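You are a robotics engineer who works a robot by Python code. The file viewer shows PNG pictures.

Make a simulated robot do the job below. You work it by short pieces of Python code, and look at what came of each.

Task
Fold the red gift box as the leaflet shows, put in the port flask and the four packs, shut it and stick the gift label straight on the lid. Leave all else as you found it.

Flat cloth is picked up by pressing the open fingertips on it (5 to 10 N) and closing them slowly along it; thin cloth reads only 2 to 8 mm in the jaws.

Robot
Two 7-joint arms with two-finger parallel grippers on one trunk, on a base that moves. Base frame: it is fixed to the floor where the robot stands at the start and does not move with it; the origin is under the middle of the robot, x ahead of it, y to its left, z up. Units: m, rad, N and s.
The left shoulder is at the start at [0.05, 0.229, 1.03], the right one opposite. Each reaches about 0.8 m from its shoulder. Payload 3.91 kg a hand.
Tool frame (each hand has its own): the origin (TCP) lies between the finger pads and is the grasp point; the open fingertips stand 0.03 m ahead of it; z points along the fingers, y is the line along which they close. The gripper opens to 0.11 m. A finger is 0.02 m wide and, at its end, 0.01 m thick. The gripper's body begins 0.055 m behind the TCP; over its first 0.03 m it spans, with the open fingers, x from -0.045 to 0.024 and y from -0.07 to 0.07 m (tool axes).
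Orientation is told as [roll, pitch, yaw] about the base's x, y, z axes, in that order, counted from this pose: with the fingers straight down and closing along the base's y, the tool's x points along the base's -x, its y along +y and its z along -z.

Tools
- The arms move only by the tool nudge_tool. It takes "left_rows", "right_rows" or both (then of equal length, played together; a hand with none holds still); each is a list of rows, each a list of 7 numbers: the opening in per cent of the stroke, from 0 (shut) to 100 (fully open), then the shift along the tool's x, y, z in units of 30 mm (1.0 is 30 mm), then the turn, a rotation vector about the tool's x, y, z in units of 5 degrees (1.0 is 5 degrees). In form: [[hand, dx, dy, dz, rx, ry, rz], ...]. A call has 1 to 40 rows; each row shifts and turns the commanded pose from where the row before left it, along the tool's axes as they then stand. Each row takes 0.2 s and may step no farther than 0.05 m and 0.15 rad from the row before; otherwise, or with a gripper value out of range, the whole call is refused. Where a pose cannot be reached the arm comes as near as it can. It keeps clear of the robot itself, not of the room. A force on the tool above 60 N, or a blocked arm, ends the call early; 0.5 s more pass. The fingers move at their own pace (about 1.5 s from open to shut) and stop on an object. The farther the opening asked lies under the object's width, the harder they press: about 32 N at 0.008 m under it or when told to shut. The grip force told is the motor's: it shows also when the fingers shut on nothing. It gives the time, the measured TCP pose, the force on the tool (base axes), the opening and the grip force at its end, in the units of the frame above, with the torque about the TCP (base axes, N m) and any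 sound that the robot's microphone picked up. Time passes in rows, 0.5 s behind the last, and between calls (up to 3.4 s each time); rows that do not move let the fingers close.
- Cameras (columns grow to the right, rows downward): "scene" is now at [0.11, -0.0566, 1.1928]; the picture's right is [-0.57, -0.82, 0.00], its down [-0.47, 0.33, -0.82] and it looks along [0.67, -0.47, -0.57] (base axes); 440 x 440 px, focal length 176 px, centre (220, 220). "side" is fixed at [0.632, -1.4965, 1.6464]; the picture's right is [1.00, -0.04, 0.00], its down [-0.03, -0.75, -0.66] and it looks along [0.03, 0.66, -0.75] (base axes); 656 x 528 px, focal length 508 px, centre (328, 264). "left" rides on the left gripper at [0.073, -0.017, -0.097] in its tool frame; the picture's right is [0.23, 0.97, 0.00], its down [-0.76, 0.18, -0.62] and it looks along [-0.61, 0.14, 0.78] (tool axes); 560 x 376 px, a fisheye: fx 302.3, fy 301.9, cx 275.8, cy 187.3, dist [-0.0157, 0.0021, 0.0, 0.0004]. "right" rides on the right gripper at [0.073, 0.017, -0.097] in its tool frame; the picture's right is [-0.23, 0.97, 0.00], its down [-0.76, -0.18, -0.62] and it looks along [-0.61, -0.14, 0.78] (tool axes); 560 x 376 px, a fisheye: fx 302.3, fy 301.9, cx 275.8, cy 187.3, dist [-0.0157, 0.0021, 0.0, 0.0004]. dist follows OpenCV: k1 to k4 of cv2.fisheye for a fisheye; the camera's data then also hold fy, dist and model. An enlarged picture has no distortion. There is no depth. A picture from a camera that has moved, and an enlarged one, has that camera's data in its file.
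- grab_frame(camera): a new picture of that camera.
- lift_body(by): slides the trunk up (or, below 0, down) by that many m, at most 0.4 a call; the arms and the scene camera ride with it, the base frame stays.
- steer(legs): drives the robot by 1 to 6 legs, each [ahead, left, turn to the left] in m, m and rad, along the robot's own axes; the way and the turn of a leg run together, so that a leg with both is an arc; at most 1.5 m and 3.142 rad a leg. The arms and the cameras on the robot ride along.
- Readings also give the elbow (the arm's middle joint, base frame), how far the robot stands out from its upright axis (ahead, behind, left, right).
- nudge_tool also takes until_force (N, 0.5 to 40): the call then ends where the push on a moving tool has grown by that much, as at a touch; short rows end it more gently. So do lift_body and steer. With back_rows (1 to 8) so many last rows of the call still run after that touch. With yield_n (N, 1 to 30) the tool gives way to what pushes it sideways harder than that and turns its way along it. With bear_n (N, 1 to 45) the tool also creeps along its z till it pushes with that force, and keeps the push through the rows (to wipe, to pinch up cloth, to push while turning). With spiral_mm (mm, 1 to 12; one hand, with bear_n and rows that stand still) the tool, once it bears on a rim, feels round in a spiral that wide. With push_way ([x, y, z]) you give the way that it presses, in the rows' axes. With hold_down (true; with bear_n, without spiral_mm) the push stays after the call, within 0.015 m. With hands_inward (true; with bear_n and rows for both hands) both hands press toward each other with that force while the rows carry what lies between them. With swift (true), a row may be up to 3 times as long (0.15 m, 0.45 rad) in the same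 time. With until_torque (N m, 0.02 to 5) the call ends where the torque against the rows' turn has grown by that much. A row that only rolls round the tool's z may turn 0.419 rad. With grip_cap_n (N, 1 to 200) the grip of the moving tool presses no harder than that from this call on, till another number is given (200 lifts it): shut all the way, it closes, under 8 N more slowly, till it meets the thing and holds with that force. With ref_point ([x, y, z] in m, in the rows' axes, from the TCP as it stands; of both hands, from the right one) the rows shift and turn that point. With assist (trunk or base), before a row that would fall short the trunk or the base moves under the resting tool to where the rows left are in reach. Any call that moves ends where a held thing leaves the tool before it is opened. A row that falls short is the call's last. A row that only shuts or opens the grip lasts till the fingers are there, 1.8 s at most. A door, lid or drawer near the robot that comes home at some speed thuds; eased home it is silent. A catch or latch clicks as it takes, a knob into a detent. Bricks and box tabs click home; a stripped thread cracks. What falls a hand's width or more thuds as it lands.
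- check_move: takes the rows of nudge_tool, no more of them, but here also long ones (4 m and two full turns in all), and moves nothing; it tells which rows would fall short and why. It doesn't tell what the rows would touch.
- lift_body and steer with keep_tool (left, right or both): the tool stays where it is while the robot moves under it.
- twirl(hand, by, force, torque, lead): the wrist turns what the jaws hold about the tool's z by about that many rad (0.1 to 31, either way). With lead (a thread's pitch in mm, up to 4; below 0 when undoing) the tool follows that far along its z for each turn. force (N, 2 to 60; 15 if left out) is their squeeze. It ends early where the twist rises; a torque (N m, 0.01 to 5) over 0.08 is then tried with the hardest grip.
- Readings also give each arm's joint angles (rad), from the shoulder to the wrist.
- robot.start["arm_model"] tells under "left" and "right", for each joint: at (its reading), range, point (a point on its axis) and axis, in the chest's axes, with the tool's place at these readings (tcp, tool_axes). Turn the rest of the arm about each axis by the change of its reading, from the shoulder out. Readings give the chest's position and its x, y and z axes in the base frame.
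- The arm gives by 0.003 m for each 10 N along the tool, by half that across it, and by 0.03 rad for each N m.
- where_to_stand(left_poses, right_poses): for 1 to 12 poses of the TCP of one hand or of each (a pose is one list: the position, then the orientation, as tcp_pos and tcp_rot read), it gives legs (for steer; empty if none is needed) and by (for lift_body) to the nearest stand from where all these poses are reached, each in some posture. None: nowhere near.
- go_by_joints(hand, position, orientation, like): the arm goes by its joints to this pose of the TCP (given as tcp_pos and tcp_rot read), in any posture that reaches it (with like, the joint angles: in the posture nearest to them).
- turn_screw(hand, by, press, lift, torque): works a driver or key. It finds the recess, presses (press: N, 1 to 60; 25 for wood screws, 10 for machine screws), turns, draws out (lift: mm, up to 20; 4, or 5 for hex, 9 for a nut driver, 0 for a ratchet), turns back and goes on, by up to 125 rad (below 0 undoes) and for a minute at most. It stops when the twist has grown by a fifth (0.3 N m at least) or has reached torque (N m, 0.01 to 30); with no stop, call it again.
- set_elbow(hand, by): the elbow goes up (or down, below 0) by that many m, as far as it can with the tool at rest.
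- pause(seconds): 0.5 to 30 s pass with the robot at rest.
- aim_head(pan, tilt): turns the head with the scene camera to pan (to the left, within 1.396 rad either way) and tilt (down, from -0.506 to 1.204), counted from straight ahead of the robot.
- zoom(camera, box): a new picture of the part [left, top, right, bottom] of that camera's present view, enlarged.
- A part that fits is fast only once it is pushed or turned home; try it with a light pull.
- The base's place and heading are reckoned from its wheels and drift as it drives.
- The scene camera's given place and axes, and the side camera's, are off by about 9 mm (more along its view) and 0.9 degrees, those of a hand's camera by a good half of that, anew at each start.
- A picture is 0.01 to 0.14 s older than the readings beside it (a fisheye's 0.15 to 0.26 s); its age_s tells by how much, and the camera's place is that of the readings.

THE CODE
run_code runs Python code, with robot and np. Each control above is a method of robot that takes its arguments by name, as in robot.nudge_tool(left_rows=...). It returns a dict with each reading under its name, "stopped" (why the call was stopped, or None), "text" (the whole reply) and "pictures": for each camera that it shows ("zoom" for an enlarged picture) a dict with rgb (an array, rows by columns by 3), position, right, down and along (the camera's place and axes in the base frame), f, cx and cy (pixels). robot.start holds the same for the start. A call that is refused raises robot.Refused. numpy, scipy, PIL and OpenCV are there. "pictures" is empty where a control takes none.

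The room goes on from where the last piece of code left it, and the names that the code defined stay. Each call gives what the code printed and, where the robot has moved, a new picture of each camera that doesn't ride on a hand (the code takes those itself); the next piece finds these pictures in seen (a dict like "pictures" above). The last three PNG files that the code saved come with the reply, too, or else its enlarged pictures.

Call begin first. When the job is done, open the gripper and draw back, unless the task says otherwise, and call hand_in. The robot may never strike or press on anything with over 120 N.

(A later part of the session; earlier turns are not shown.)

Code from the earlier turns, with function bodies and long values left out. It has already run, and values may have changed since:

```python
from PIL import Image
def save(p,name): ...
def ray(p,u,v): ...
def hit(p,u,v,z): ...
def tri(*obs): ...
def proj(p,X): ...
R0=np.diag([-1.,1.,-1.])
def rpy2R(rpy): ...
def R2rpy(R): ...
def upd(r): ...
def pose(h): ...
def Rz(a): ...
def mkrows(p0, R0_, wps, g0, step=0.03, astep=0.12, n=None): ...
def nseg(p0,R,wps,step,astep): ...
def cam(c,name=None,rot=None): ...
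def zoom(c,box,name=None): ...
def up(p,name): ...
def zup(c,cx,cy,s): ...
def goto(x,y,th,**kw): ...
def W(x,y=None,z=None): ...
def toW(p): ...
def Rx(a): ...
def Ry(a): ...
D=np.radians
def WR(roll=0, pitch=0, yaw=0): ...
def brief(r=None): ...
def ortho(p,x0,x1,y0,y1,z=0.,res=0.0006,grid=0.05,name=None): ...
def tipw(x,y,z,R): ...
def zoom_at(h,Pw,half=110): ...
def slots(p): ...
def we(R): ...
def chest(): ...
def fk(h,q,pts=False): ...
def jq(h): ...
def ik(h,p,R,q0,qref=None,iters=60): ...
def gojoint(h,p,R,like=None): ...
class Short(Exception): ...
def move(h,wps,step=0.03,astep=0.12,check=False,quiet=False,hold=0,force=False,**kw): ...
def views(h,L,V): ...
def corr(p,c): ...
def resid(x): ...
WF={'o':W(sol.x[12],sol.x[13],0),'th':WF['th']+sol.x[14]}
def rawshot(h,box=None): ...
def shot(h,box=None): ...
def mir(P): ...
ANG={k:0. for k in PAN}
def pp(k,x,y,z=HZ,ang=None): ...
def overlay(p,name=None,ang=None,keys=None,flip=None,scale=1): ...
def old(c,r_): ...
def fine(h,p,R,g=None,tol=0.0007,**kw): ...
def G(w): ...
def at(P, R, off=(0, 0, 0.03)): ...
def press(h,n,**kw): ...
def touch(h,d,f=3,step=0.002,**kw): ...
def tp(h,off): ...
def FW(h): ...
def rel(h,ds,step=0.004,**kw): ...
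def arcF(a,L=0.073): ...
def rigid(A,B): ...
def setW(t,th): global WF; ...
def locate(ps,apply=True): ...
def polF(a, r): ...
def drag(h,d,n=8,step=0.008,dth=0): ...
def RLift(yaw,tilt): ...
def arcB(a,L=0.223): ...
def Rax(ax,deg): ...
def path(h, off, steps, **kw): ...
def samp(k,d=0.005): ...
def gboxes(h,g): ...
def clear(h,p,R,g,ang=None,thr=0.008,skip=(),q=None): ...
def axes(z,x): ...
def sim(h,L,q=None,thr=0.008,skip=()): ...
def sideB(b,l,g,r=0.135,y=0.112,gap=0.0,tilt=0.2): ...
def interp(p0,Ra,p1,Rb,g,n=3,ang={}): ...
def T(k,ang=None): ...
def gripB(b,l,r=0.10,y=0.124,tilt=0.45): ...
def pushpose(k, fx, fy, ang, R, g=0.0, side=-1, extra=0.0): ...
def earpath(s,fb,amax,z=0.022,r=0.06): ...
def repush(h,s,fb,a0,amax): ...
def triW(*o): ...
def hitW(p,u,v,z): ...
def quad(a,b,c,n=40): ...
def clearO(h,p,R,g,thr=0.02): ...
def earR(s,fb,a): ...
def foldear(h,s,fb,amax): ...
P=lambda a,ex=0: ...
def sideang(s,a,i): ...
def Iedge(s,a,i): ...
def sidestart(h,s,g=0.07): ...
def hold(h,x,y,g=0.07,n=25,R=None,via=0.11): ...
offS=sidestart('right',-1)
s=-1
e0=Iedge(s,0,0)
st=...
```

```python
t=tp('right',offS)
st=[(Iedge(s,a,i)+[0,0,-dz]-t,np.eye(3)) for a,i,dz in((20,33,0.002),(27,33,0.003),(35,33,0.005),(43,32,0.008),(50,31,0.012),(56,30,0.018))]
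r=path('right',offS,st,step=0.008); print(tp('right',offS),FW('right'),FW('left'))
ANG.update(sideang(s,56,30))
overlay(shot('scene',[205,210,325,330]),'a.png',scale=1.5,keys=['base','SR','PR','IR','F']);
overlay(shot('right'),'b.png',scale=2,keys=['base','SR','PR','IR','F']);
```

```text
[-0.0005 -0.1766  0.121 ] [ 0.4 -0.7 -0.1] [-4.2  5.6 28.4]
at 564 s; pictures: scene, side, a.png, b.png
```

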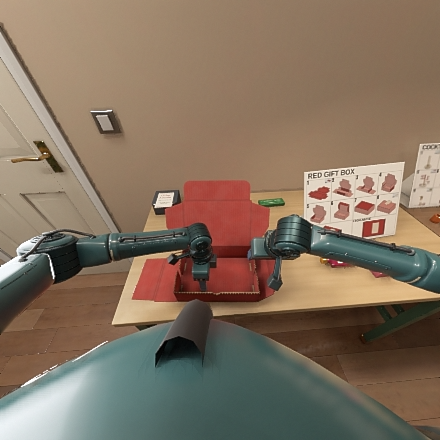

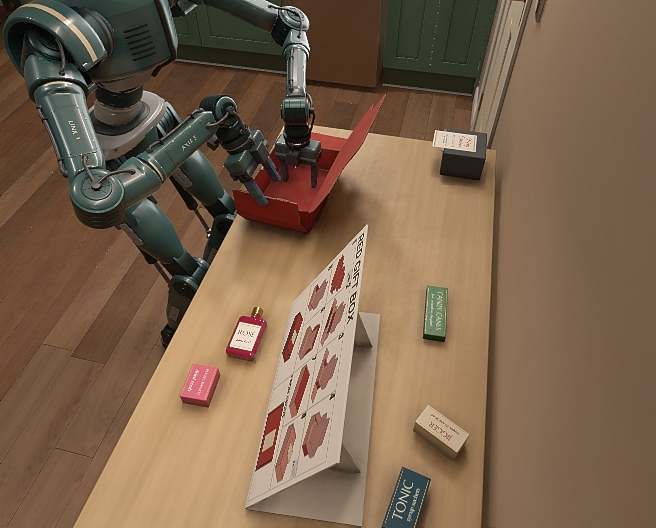

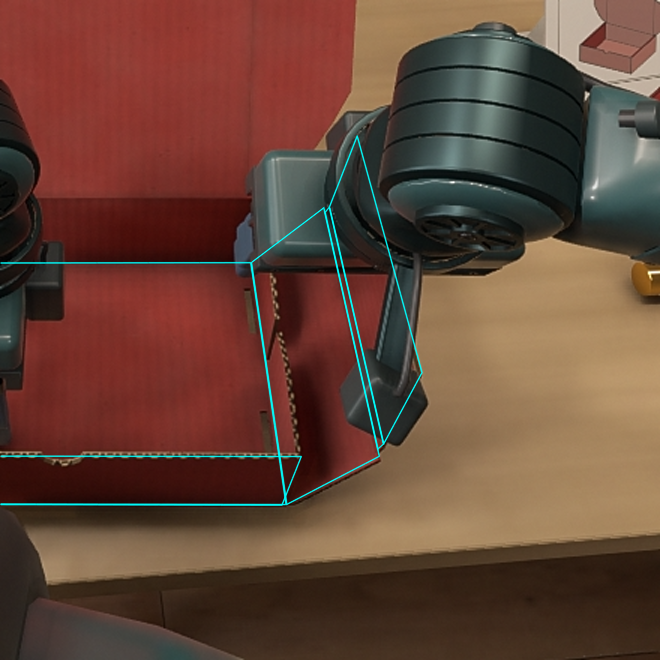

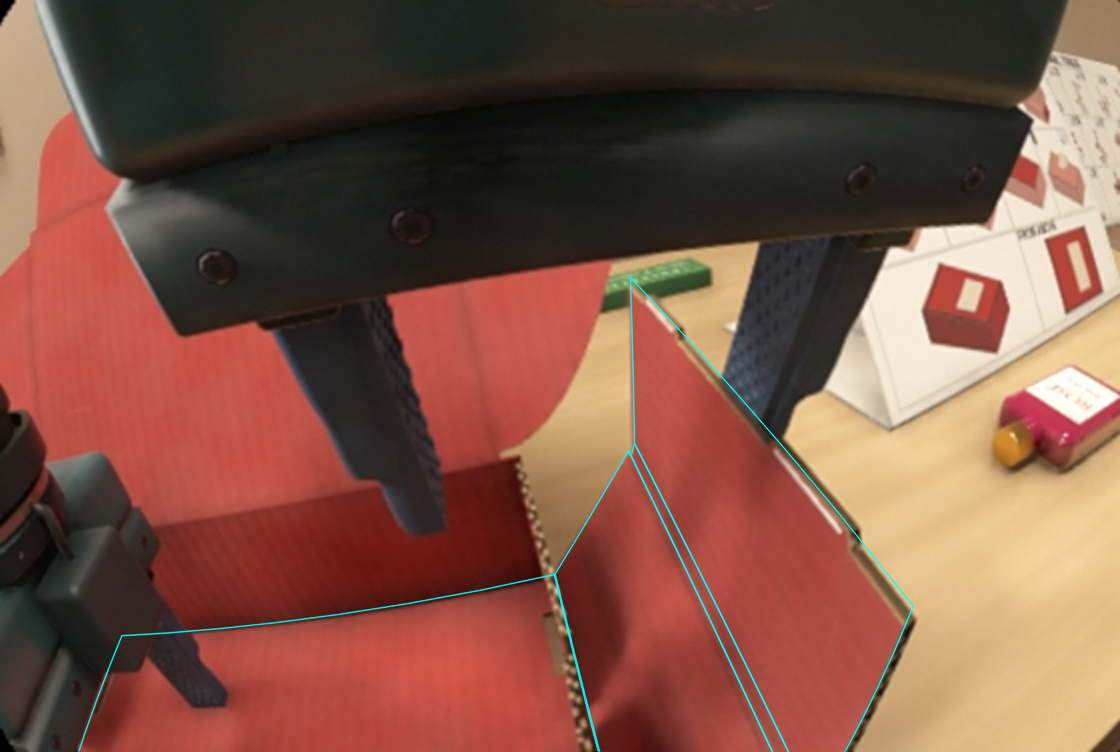

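```python
def Ipt(s,a,i,r,z=0.0): return pp('I'+('L' if s==1 else 'R'),0,s*(0.207+r),z,{**ANG,**sideang(s,a,i)})
def sidepush(h,s):
    wp=[]
    for a,i,r_,tilt,tw,g in((58,28,0.052,6,18,0.065),(64,27,0.05,10,12,0.06),(72,25,0.05,15,6,0.05),(80,25,0.05,20,0,0.045),(88,25,0.05,25,0,0.04),(90,38,0.05,25,0,0.04),(90,50,0.05,25,0,0.04),(90,62,0.05,25,0,0.04)):
        R=Rax((0,1,0),-tw)@Rz(WF['th'])@Rx(D(-s*tilt))@R0
        wp.append((at(Ipt(s,a,i,r_),R,(0,s*g/2,0.03)),R,G(g)))
    move(h,wp,step=0.007,astep=0.05,hold=2)
    return wp
wp=sidepush('right',-1)
ANG.update(sideang(s,90,62))
overlay(shot('side',[205,140,345,280]),'a.png',keys=['base','SR','PR','IR','F']);
overlay(shot('right'),'b.png',scale=2,keys=['base','SR','PR','IR','F']);
```

```text
t 568.5 stop: None chest [0.1803, -0.317, 1.1899] 
  l tcp [-0.0059  0.0444  0.0329] tip [-0.0059  0.0444  0.0029] rpy [  0.1   0.  -90. ] F [-4.7  5.5 26.6] gap 0.0701 1.0
  r tcp [ 0.0006 -0.0765  0.1445] tip [ 0.0007 -0.0639  0.1173] rpy [24.9 -0.2  0.2] F [ 0.9 -1.4  1.6] gap 0.0398 0.1
at 569 s; pictures: scene, side, a.png, b.png
```

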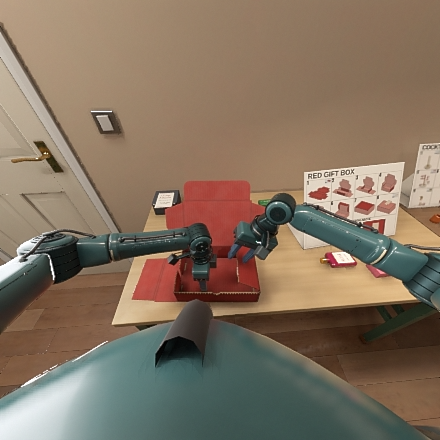

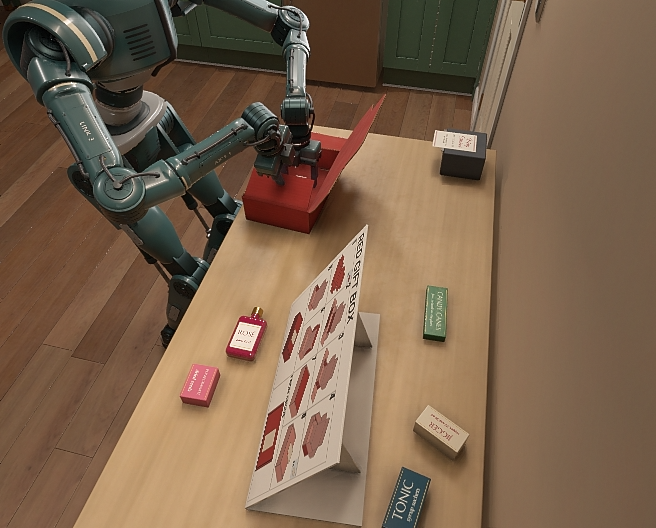

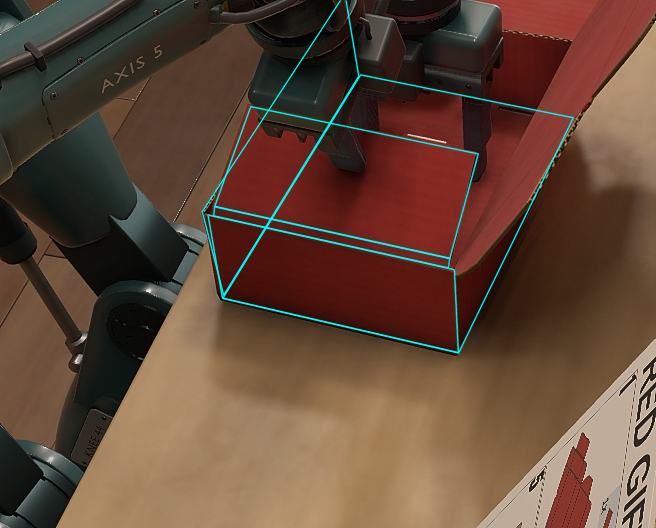

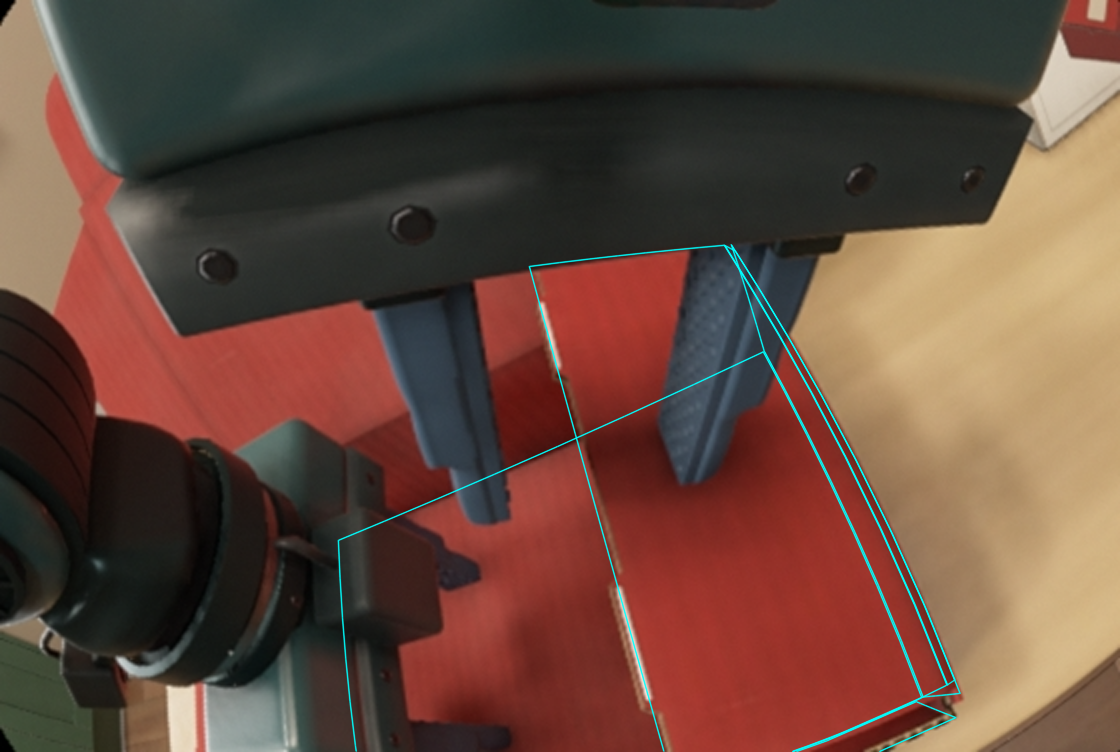

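```python
def siderelease(h,s):
    R=pose(h)[1]; g=0.04
    wp=[(at(Ipt(s,a,i,r_),R,(0,s*g/2,0.03)),R) for a,i,r_ in((90,45,0.052),(80,35,0.055),(68,26,0.058),(58,18,0.06),(52,12,0.06))]
    move(h,wp,step=0.009,quiet=True,hold=1)
    rel(h,[(0,s*0.01,0.03),(-0.02,s*0.02,0.07)],step=0.015,hold=2)
siderelease('right',-1)
ANG.update(sideang(-1,57,18))
overlay(shot('scene',[205,210,325,330]),'a.png',scale=1.5,keys=['base','SR','PR','IR','F','eFR','eBR']);
```

```text
at 575 s; pictures: scene, side, a.png
```

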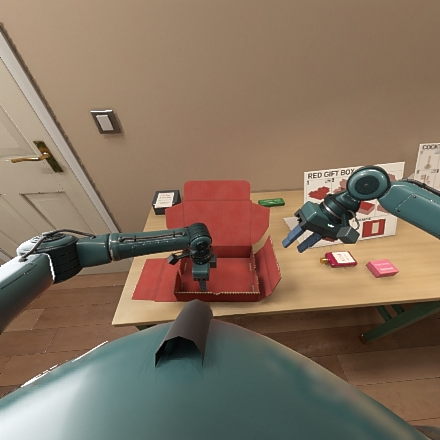

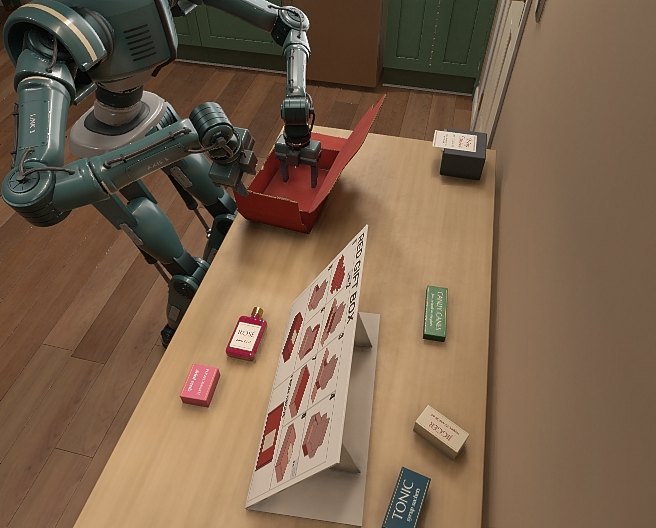

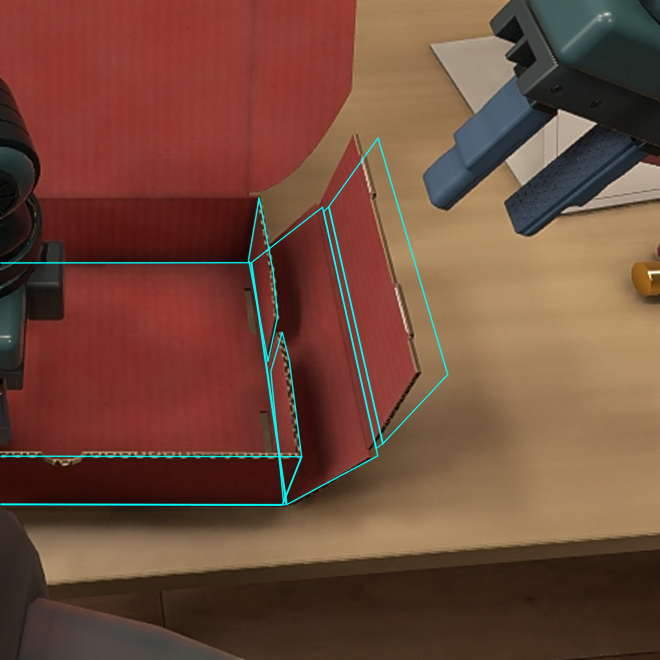

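```python
ANG.update(sideang(-1,59,25))
rel('left',[(0,0,0.02),(0,0,0.13)],step=0.02)
move('left',[(W(-0.04,0.13,0.17),WR(0,0,0),100)],quiet=True,hold=3)
locate([zoom_at('left',[0,0.05,0],150),shot('left'),shot('scene',[160,220,280,320])])
overlay(shot('left'),'b.png',scale=2);
move('left',[(W(-0.02,0.25,0.14),WR(0,0,0),G(0.07))],quiet=True)
move('right',[(W(-0.02,-0.2,0.25),WR(0,0,45),G(0.07)),(W(-0.005,-0.035,0.22),WR(0,0,90))],quiet=True)
hold('right',-0.005,-0.035,n=28)
offS=sidestart('left',1); print(FW('right'))
up(shot('left',[310,40,430,160]),'a.png')
```

```text
shift [-0.0011  0.0001] deg -0.19 err 0.0014 n 5
hold clear []
hold [-4.3 -6.8 28.6]
down [0.0007 0.2871 0.0014] [-0.6 -0.7  1.4]
in [-0.0006  0.2774  0.    ] [0.5 7.5 5.6]
[-4.7 -7.  27.7]
at 599 s; pictures: scene, side, b.png, a.png
```

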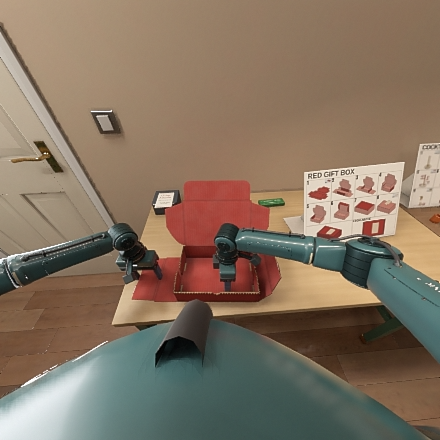

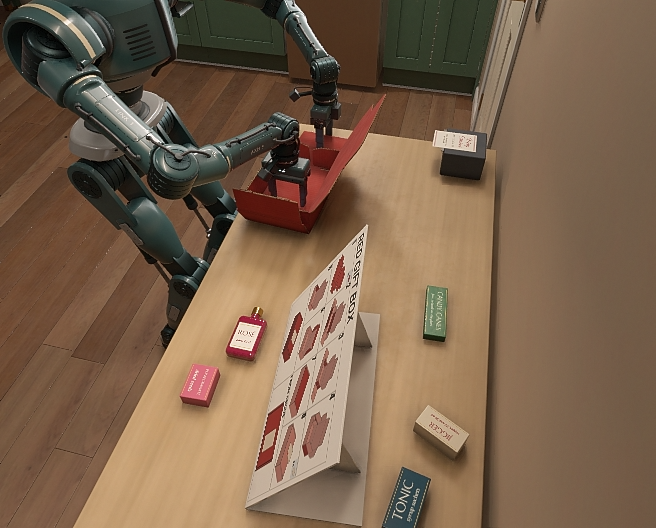

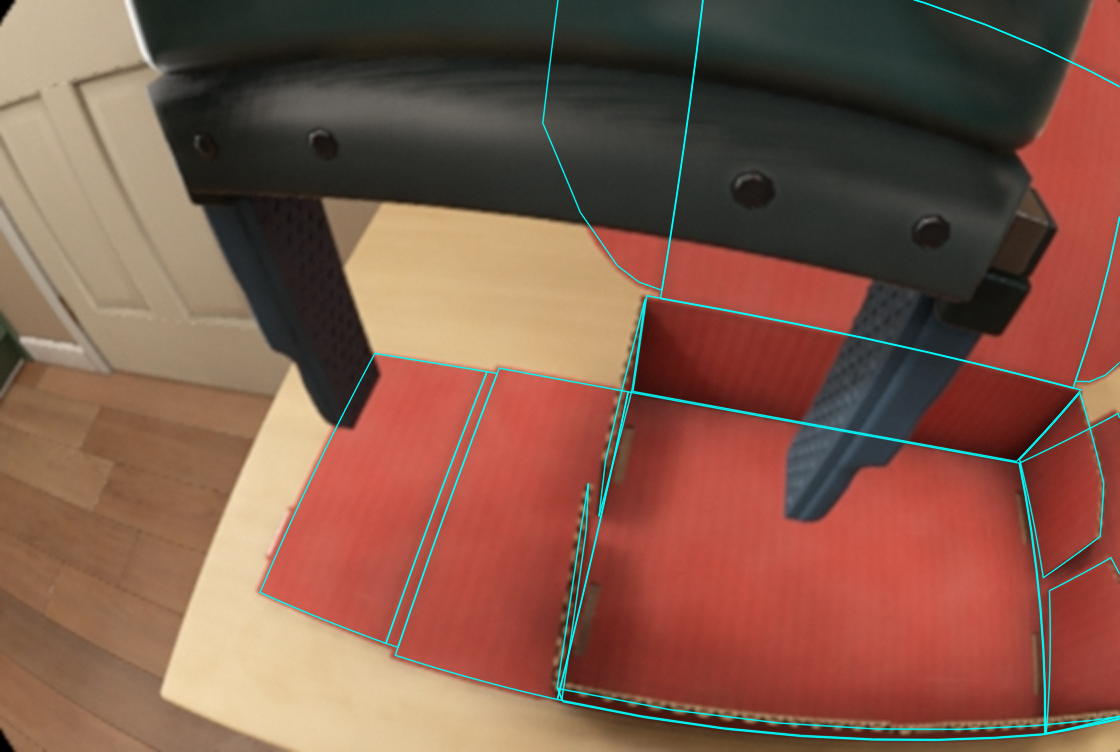

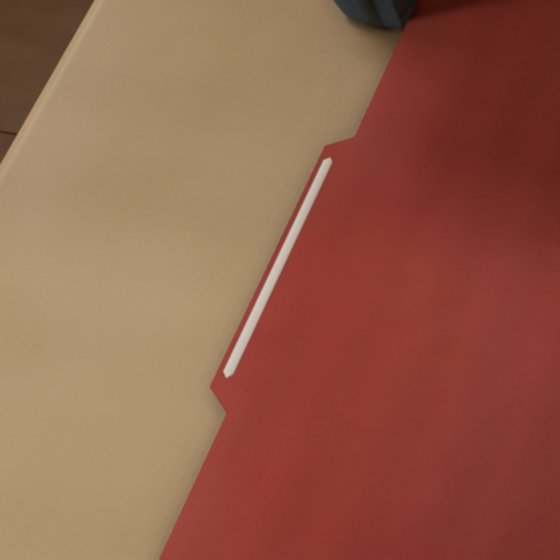

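```python
s=1
e0=Iedge(s,0,0)
st=[(Iedge(s,a,i)-e0+[0,-s*0.001,0],Rax((0,1,0),-tw)) for a,i,tw in((0.7,0.7,0),(1.5,1.5,0),(3,3,3),(4.5,5,7),(6,7,12),(8,10,17),(10,13,21),(13,17,24),(17,23,24))]
r=path('left',offS,st,step=0.025); print(tp('left',offS),FW('left'),FW('right'))
if FW('left')[1]>1.0:
    t=tp('left',offS)
    st=[(Iedge(s,a,i)+[0,0,-dz]-t,np.eye(3)) for a,i,dz in((20,33,0.002),(27,33,0.003),(35,33,0.005),(43,32,0.008),(50,31,0.012),(56,30,0.018))]
    r=path('left',offS,st,step=0.008); print(tp('left',offS),FW('left'),FW('right'))
ANG.update(sideang(s,56,30))
overlay(shot('left'),'b.png',scale=2,keys=['base','SL','PL','IL','F']);
```

```text
[-0.002   0.2514  0.0697] [-0.6  0.2  0.7] [-5.  -6.8 27.2]
at 602 s; pictures: scene, side, b.png
```

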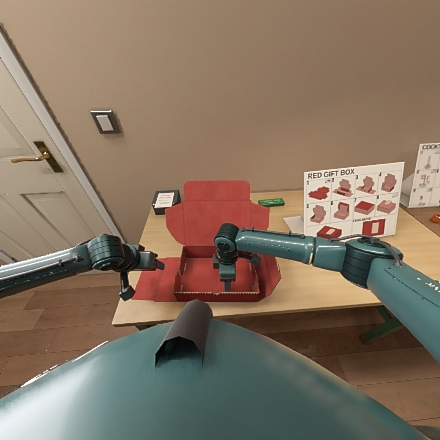

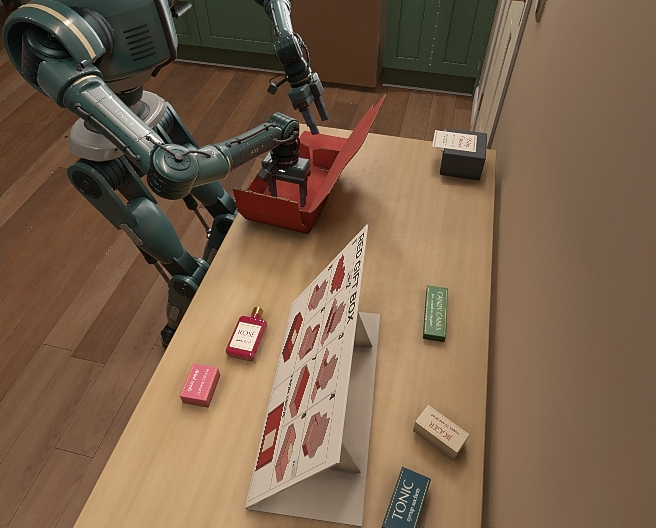

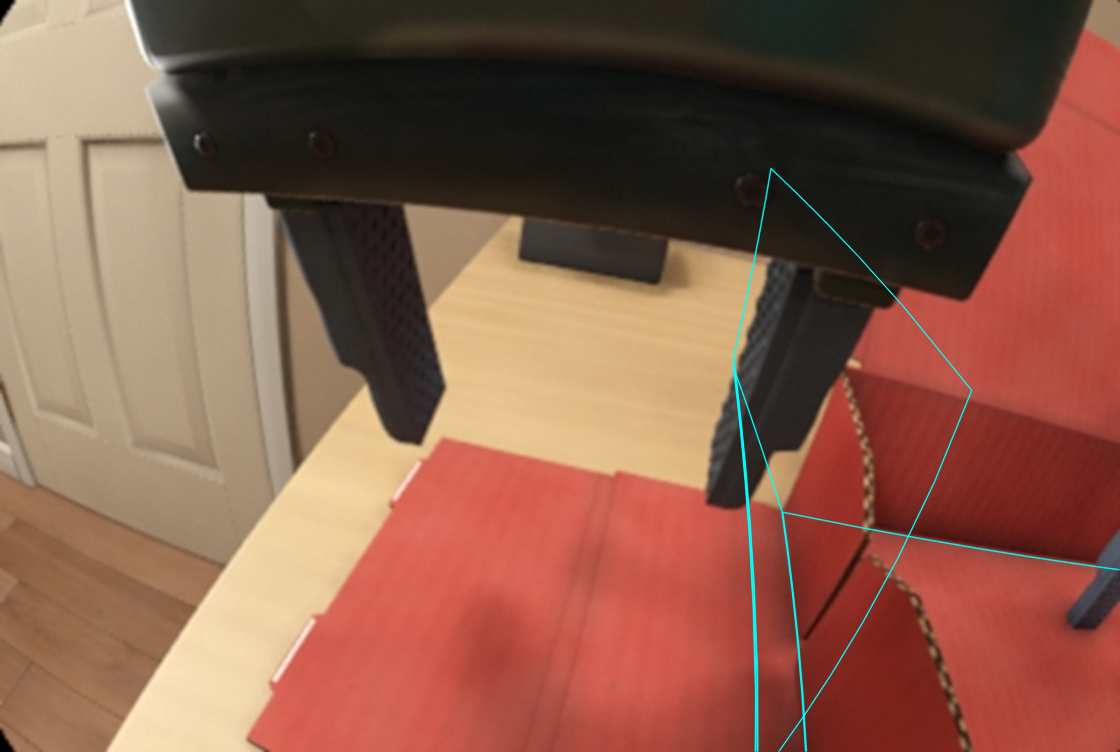

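```python
ANG.update(sideang(s,0,0))
offS=sidestart('left',1)
e0=Iedge(s,0,0)
st=[(Iedge(s,a,i)-e0+[0,-s*0.003,0],Rax((0,1,0),-tw)) for a,i,tw in((0,0,0),(0.7,0.7,0),(1.5,1.5,0),(2.5,3,3),(3.5,5,7),(4.5,7,12),(5.5,10,17),(6.5,13,21),(7.5,16,24))]
r=path('left',offS,st,step=0.025); print(tp('left',offS),FW('left'),FW('right'))
ANG.update(sideang(s,7.5,16))
overlay(shot('left'),'b.png',scale=2,keys=['base','SL','PL','IL','F']);
```

```text
down [-0.0008  0.2872  0.0004] [-0.9  0.2  3. ]
in [-0.0002  0.2788  0.0006] [-1.5  8.3  3.7]
[-0.0007  0.2686  0.039 ] [0.1 9.  3.7] [-3.9 -7.4 27.5]
at 611 s; pictures: scene, side, b.png
```

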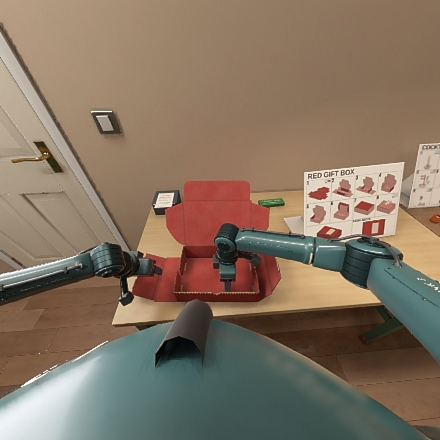

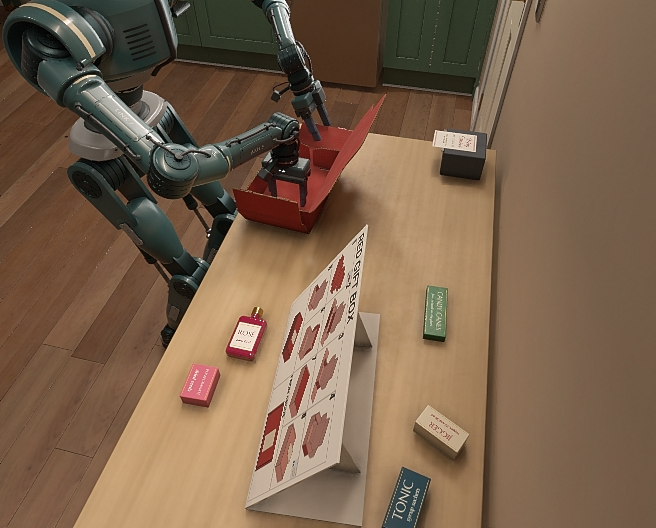

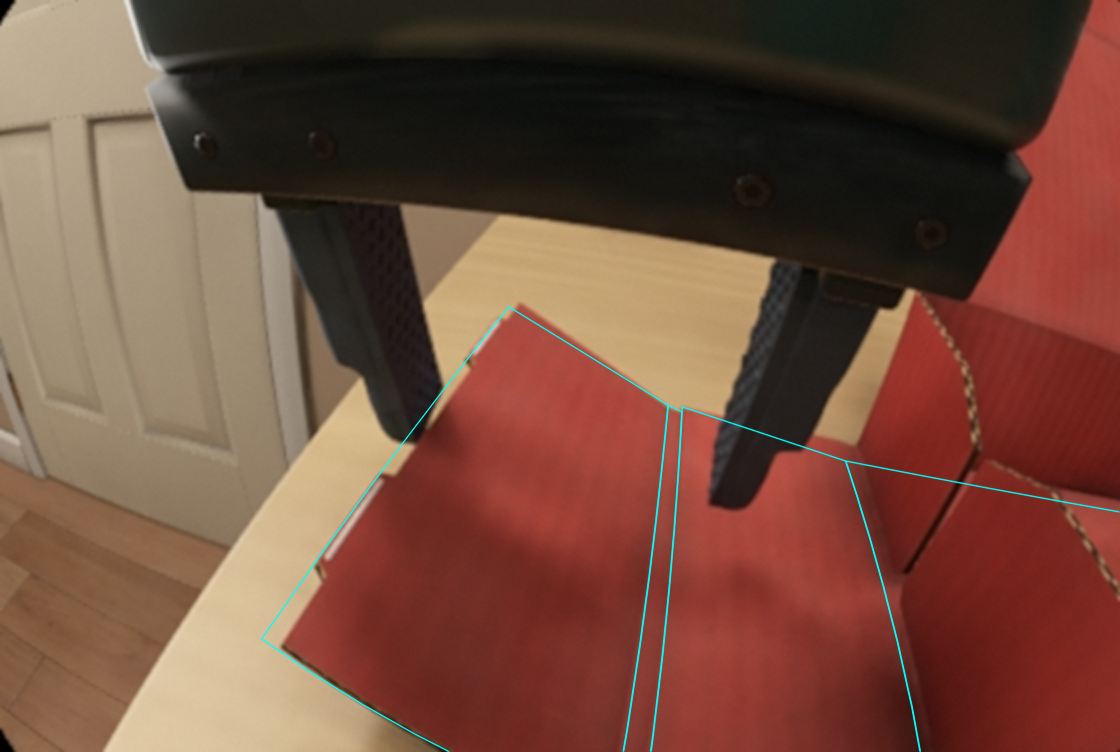

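```python
t=tp('left',offS)
st=[(Iedge(s,a,i)+[0,dy,-dz]-t,np.eye(3)) for a,i,dz,dy in((9,24,0.001,0),(13,30,0.001,0.002),(20,33,0.002,0.004),(27,33,0.003,0.005),(35,33,0.005,0.006),(43,32,0.008,0.006),(50,31,0.012,0.006),(56,30,0.018,0.006))]
r=path('left',offS,st,step=0.008); print(tp('left',offS),FW('left'),FW('right'))
ANG.update(sideang(s,56,30))
overlay(shot('left'),'b.png',scale=2,keys=['base','SL','PL','IL','F']);
```

```text
[-0.0005  0.1783  0.1249] [0.5 1.3 0.9] [-3.8 -6.7 27.2]
at 616 s; pictures: scene, side, b.png
```

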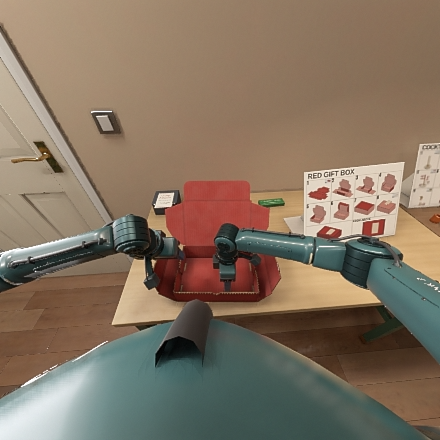

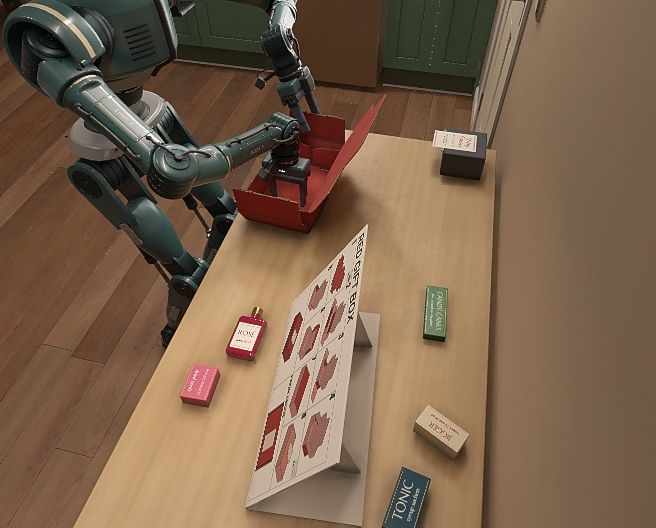

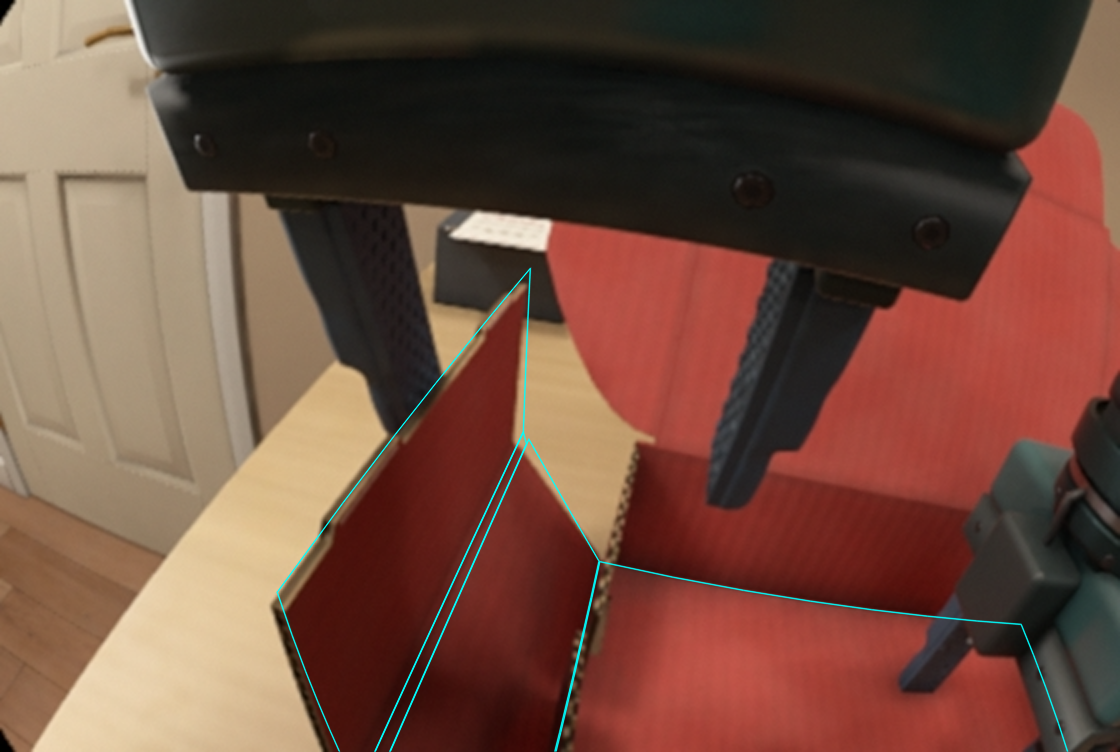

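```python
wp=sidepush('left',1)
siderelease('left',1)
ANG.update(sideang(1,59,25))
overlay(shot('scene',[140,200,300,330]),'a.png',scale=2,keys=['base','SR','PR','IR','SL','PL','IL','F']);
```

```text
t 620.3 stop: None chest [0.1804, -0.3174, 1.1911] 
  l tcp [-0.0001  0.0755  0.1401] tip [0.     0.0628 0.1129] rpy [-25.   -0.3   0.1] F [-0.1  1.9  2.3] gap 0.0402 0.3
  r tcp [-0.0059 -0.036   0.0323] tip [-0.0059 -0.0362  0.0023] rpy [-0.1  0.3 90.1] F [-4.3 -4.8 26.9] gap 0.0701 0.4
at 626 s; pictures: scene, side, a.png
```

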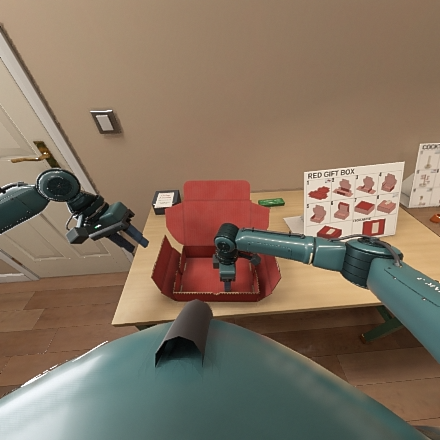

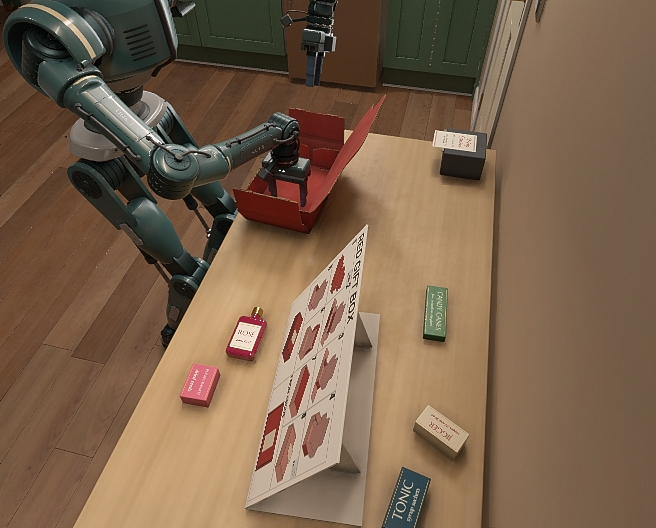

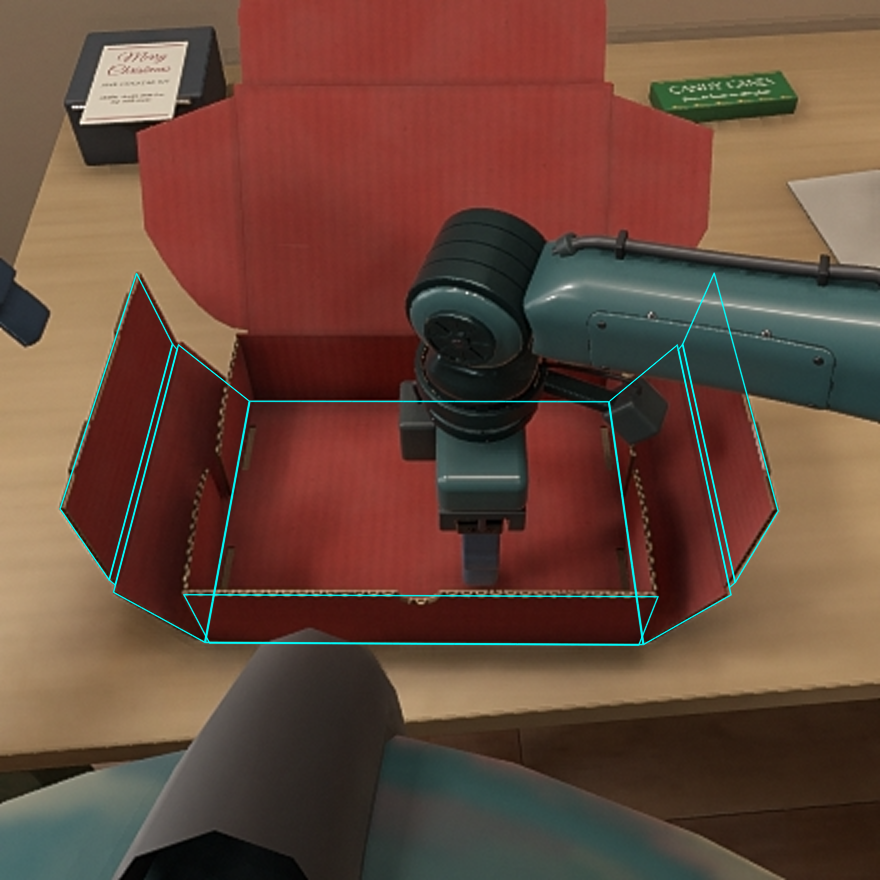

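```python
def rollpose(s,a,i,r=0.055,tilt=12,yo=None,g=0.066,extra=0.0,x=0.0):
    n_='L' if s==1 else 'R'; A={**ANG,**sideang(s,a,i)}; Rk,tk=T('I'+n_,A); n=-Rk[:,2]
    P=Rk@np.array([x,s*(0.207+r),0.0])+tk
    R=Rz(WF['th'])@Rx(D(-s*tilt))@R0; Rw=Rz(WF['th']).T@R
    C=P+n*(abs(n@Rw[:,1])*0.005+extra)      # middle of the inner fingertip
    pad=C+Rw[:,1]*s*0.005
    if yo is not None: g=max(0.0,(yo-abs(pad[1]))/np.cos(D(tilt)))
    return at(pad,R,(0,-s*g/2,0.03)),R,g
def rollplan(s):
    A=[(59,25,0.055,12,None),(68,26,.055,12,None),(78,26,.055,12,None),(88,27,.055,12,None),(90,42,.055,12,None),(90,58,.055,12,None),(90,72,.055,12,None),(90,85,.055,12,0.136),(90,98,.055,12,0.134),(90,111,.055,11,0.132),(90,123,.055,9,0.131),(90,135,.055,7,0.130),(90,145,.055,5,0.130),(90,155,.055,3,0.1295),(90,165,.055,1,0.129),(90,173,.055,0,0.129)]
    return [((a,i),)+rollpose(s,a,i,r,t,yo)+(sideang(s,a,i),) for a,i,r,t,yo in A]
L=rollplan(1)
for l in L: print(l[0],toW(l[1]),round(l[3],4))
sim('left',L[::2],thr=0.004);
```

```text
(59, 25) [-0.      0.2231  0.1465] 0.066
(68, 26) [-0.      0.202   0.1533] 0.066
(78, 26) [-0.      0.1787  0.1568] 0.066
(88, 27) [-0.      0.154   0.1557] 0.066
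(90, 42) [-0.      0.1351  0.1472] 0.066
(90, 58) [0.     0.1228 0.135 ] 0.066
(90, 72) [0.     0.1154 0.1217] 0.066
(90, 85) [0.     0.1109 0.1095] 0.0641
(90, 98) [-0.      0.1094  0.0977] 0.063
(90, 111) [-0.      0.1087  0.0869] 0.0591
(90, 123) [0.    0.109 0.078] 0.054
(90, 135) [-0.      0.1103  0.0699] 0.047
(90, 145) [-0.      0.1124  0.0641] 0.0406
(90, 155) [-0.      0.1148  0.0591] 0.0327
(90, 165) [0.     0.1176 0.0551] 0.0238
(90, 173) [0.     0.1207 0.0526] 0.0166
(59, 25) [ 1.07  0.99 -1.26  1.86  1.43 -1.39  0.81]  [('tip-', 'IL', 0)]
(78, 26) [ 1.19  0.9  -1.37  1.88  1.44 -1.37  0.94]  [('tip-', 'IL', 1)]
(90, 42) [ 1.22  0.79 -1.44  1.86  1.41 -1.34  1.05]  [('tip-', 'IL', 0)]
(90, 72) [ 1.18  0.72 -1.47  1.82  1.35 -1.31  1.08]  [('tip-', 'IL', 0)]
(90, 98) [ 1.12  0.69 -1.46  1.78  1.3  -1.28  1.07]  [('tip+', 'eFL', 1), ('tip-', 'IL', 0)]
(90, 123) [ 1.09  0.65 -1.48  1.74  1.24 -1.3   1.08]  [('tip+', 'eFL', -2), ('tip+', 'eBL', 2), ('tip+', 'SL', 2), ('tip-', 'IL', 0)]
(90, 145) [ 1.09  0.62 -1.51  1.71  1.19 -1.33  1.1 ]  [('tip+', 'eFL', -3), ('fin+', 'eFL', -1), ('tip+', 'eBL', 1), ('fin+', 'eBL', 3), ('tip+', 'SL', 1), ('fin+', 'SL', 3), ('tip-', 'IL', 1)]
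(90, 165) [ 1.1   0.59 -1.55  1.69  1.16 -1.37  1.12]  [('tip+', 'eFL', -4), ('fin+', 'eFL', -4), ('tip+', 'eBL', 0), ('fin+', 'eBL', 0), ('tip+', 'SL', 0), ('fin+', 'SL', 0), ('fin+', 'PL', 1), ('tip-', 'IL', 0)]
at 626 s; pictures: none, as the robot has not moved
```

```python
def rollstart(h,s):
    p,R,g=rollpose(s,59,25,extra=0.008)
    move(h,[(p+[0,0,0.04],R,G(g))],quiet=True,hold=2); fine(h,p,R,step=0.015)
def rollgo(h,L):
    return move(h,[(l[1],l[2],G(l[3])) for l in L],step=0.005,astep=0.05,hold=2)
rollstart('left',1)
rollgo('left',L[:11])
ANG.update(sideang(1,90,123)); ANG['eFL']=ANG['eBL']=90
overlay(shot('left'),'b.png',scale=2,keys=['base','SL','PL','IL','F']);
overlay(shot('side',[255,100,365,210]),'a.png',keys=['SL','PL','IL']);
```

```text
t 638.9 stop: None chest [0.1805, -0.3171, 1.1897] 
  l tcp [0.0001 0.1078 0.0806] tip [0.0001 0.103  0.051 ] rpy [-9.2 -0.1  0.1] F [-0.7  1.1  2. ] gap 0.0539 0.0
  r tcp [-0.0057 -0.0357  0.0323] tip [-0.0057 -0.0359  0.0023] rpy [-0.1  0.3 90.1] F [-2.4 -4.4 26.7] gap 0.0701 0.6
at 639 s; pictures: scene, side, b.png, a.png
```

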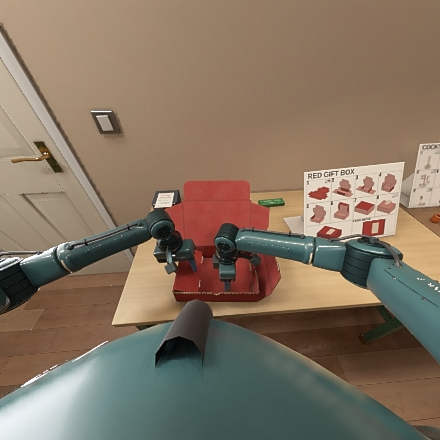

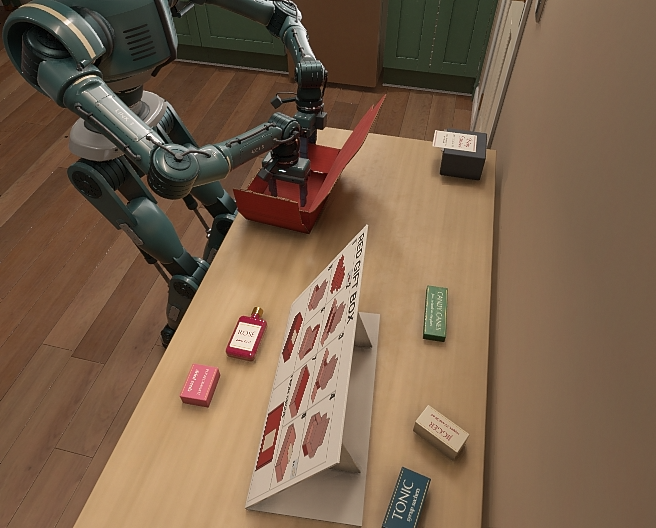

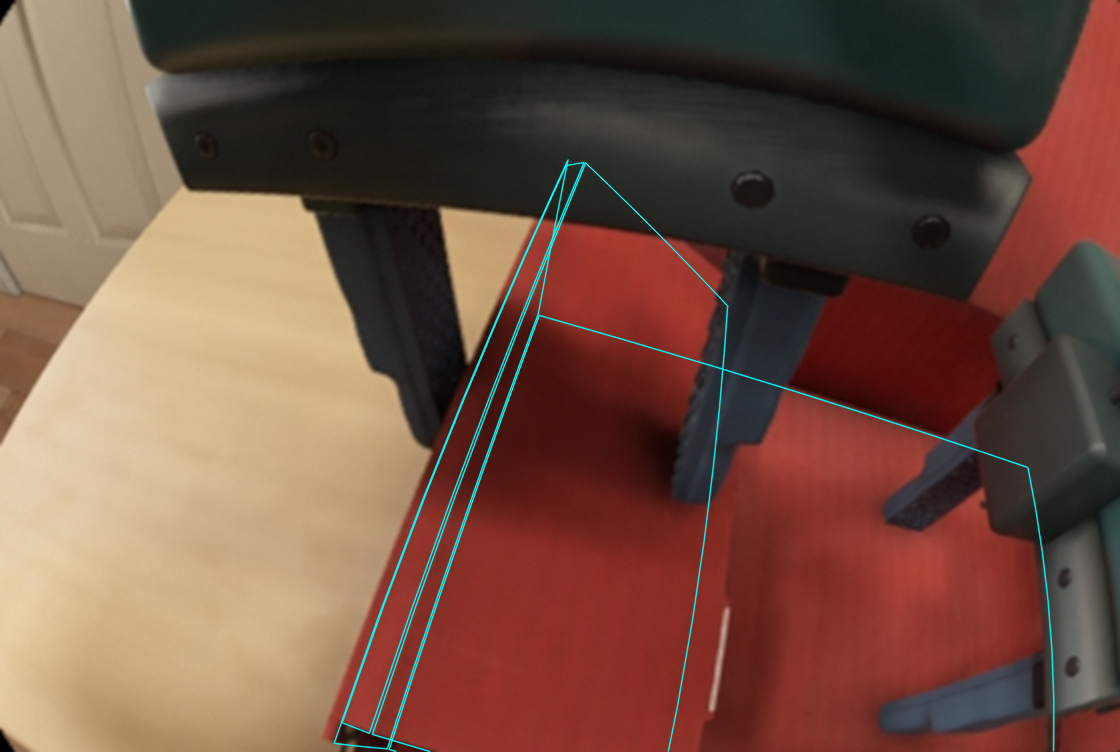

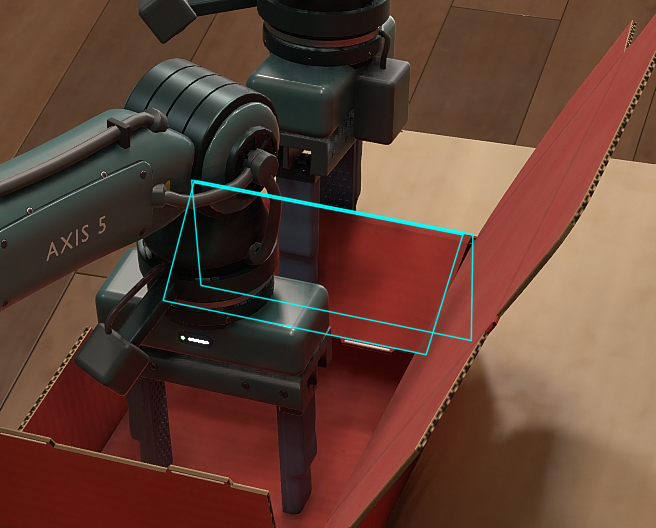

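```python
r=rollgo('left',L[11:14]); 
a=overlay(shot('side',[270,125,350,205]),keys=[] or ['base'])
r=rollgo('left',L[14:]); 
b=overlay(shot('side',[270,125,350,205]),keys=['base']); Image.fromarray(np.hstack([a,b])).save('a.png')
up(shot('left'),'b.png')
```

```text
t 640.8 stop: None chest [0.1805, -0.317, 1.1896] 
  l tcp [-0.0001  0.1162  0.0592] tip [-0.0001  0.1147  0.0292] rpy [-2.8 -0.1 -0.1] F [-0.   1.2  4.1] gap 0.0328 1.2
  r tcp [-0.0057 -0.0357  0.0323] tip [-0.0057 -0.0358  0.0023] rpy [-0.1  0.2 90.1] F [-3.1 -4.7 26.5] gap 0.0701 0.1
t 642.1 stop: None chest [0.1785, -0.3177, 1.1906] 
  l tcp [-0.001   0.1186  0.0579] tip [-0.0009  0.1182  0.0279] rpy [-0.9 -0.1  0.1] F [-1.7  1.2 11.5] gap 0.0222 19.6
  r tcp [-0.0057 -0.0357  0.0323] tip [-0.0057 -0.0358  0.0023] rpy [-0.1  0.2 90.1] F [-3.3 -4.  28.1] gap 0.0701 0.6
at 642 s; pictures: scene, side, a.png, b.png
```

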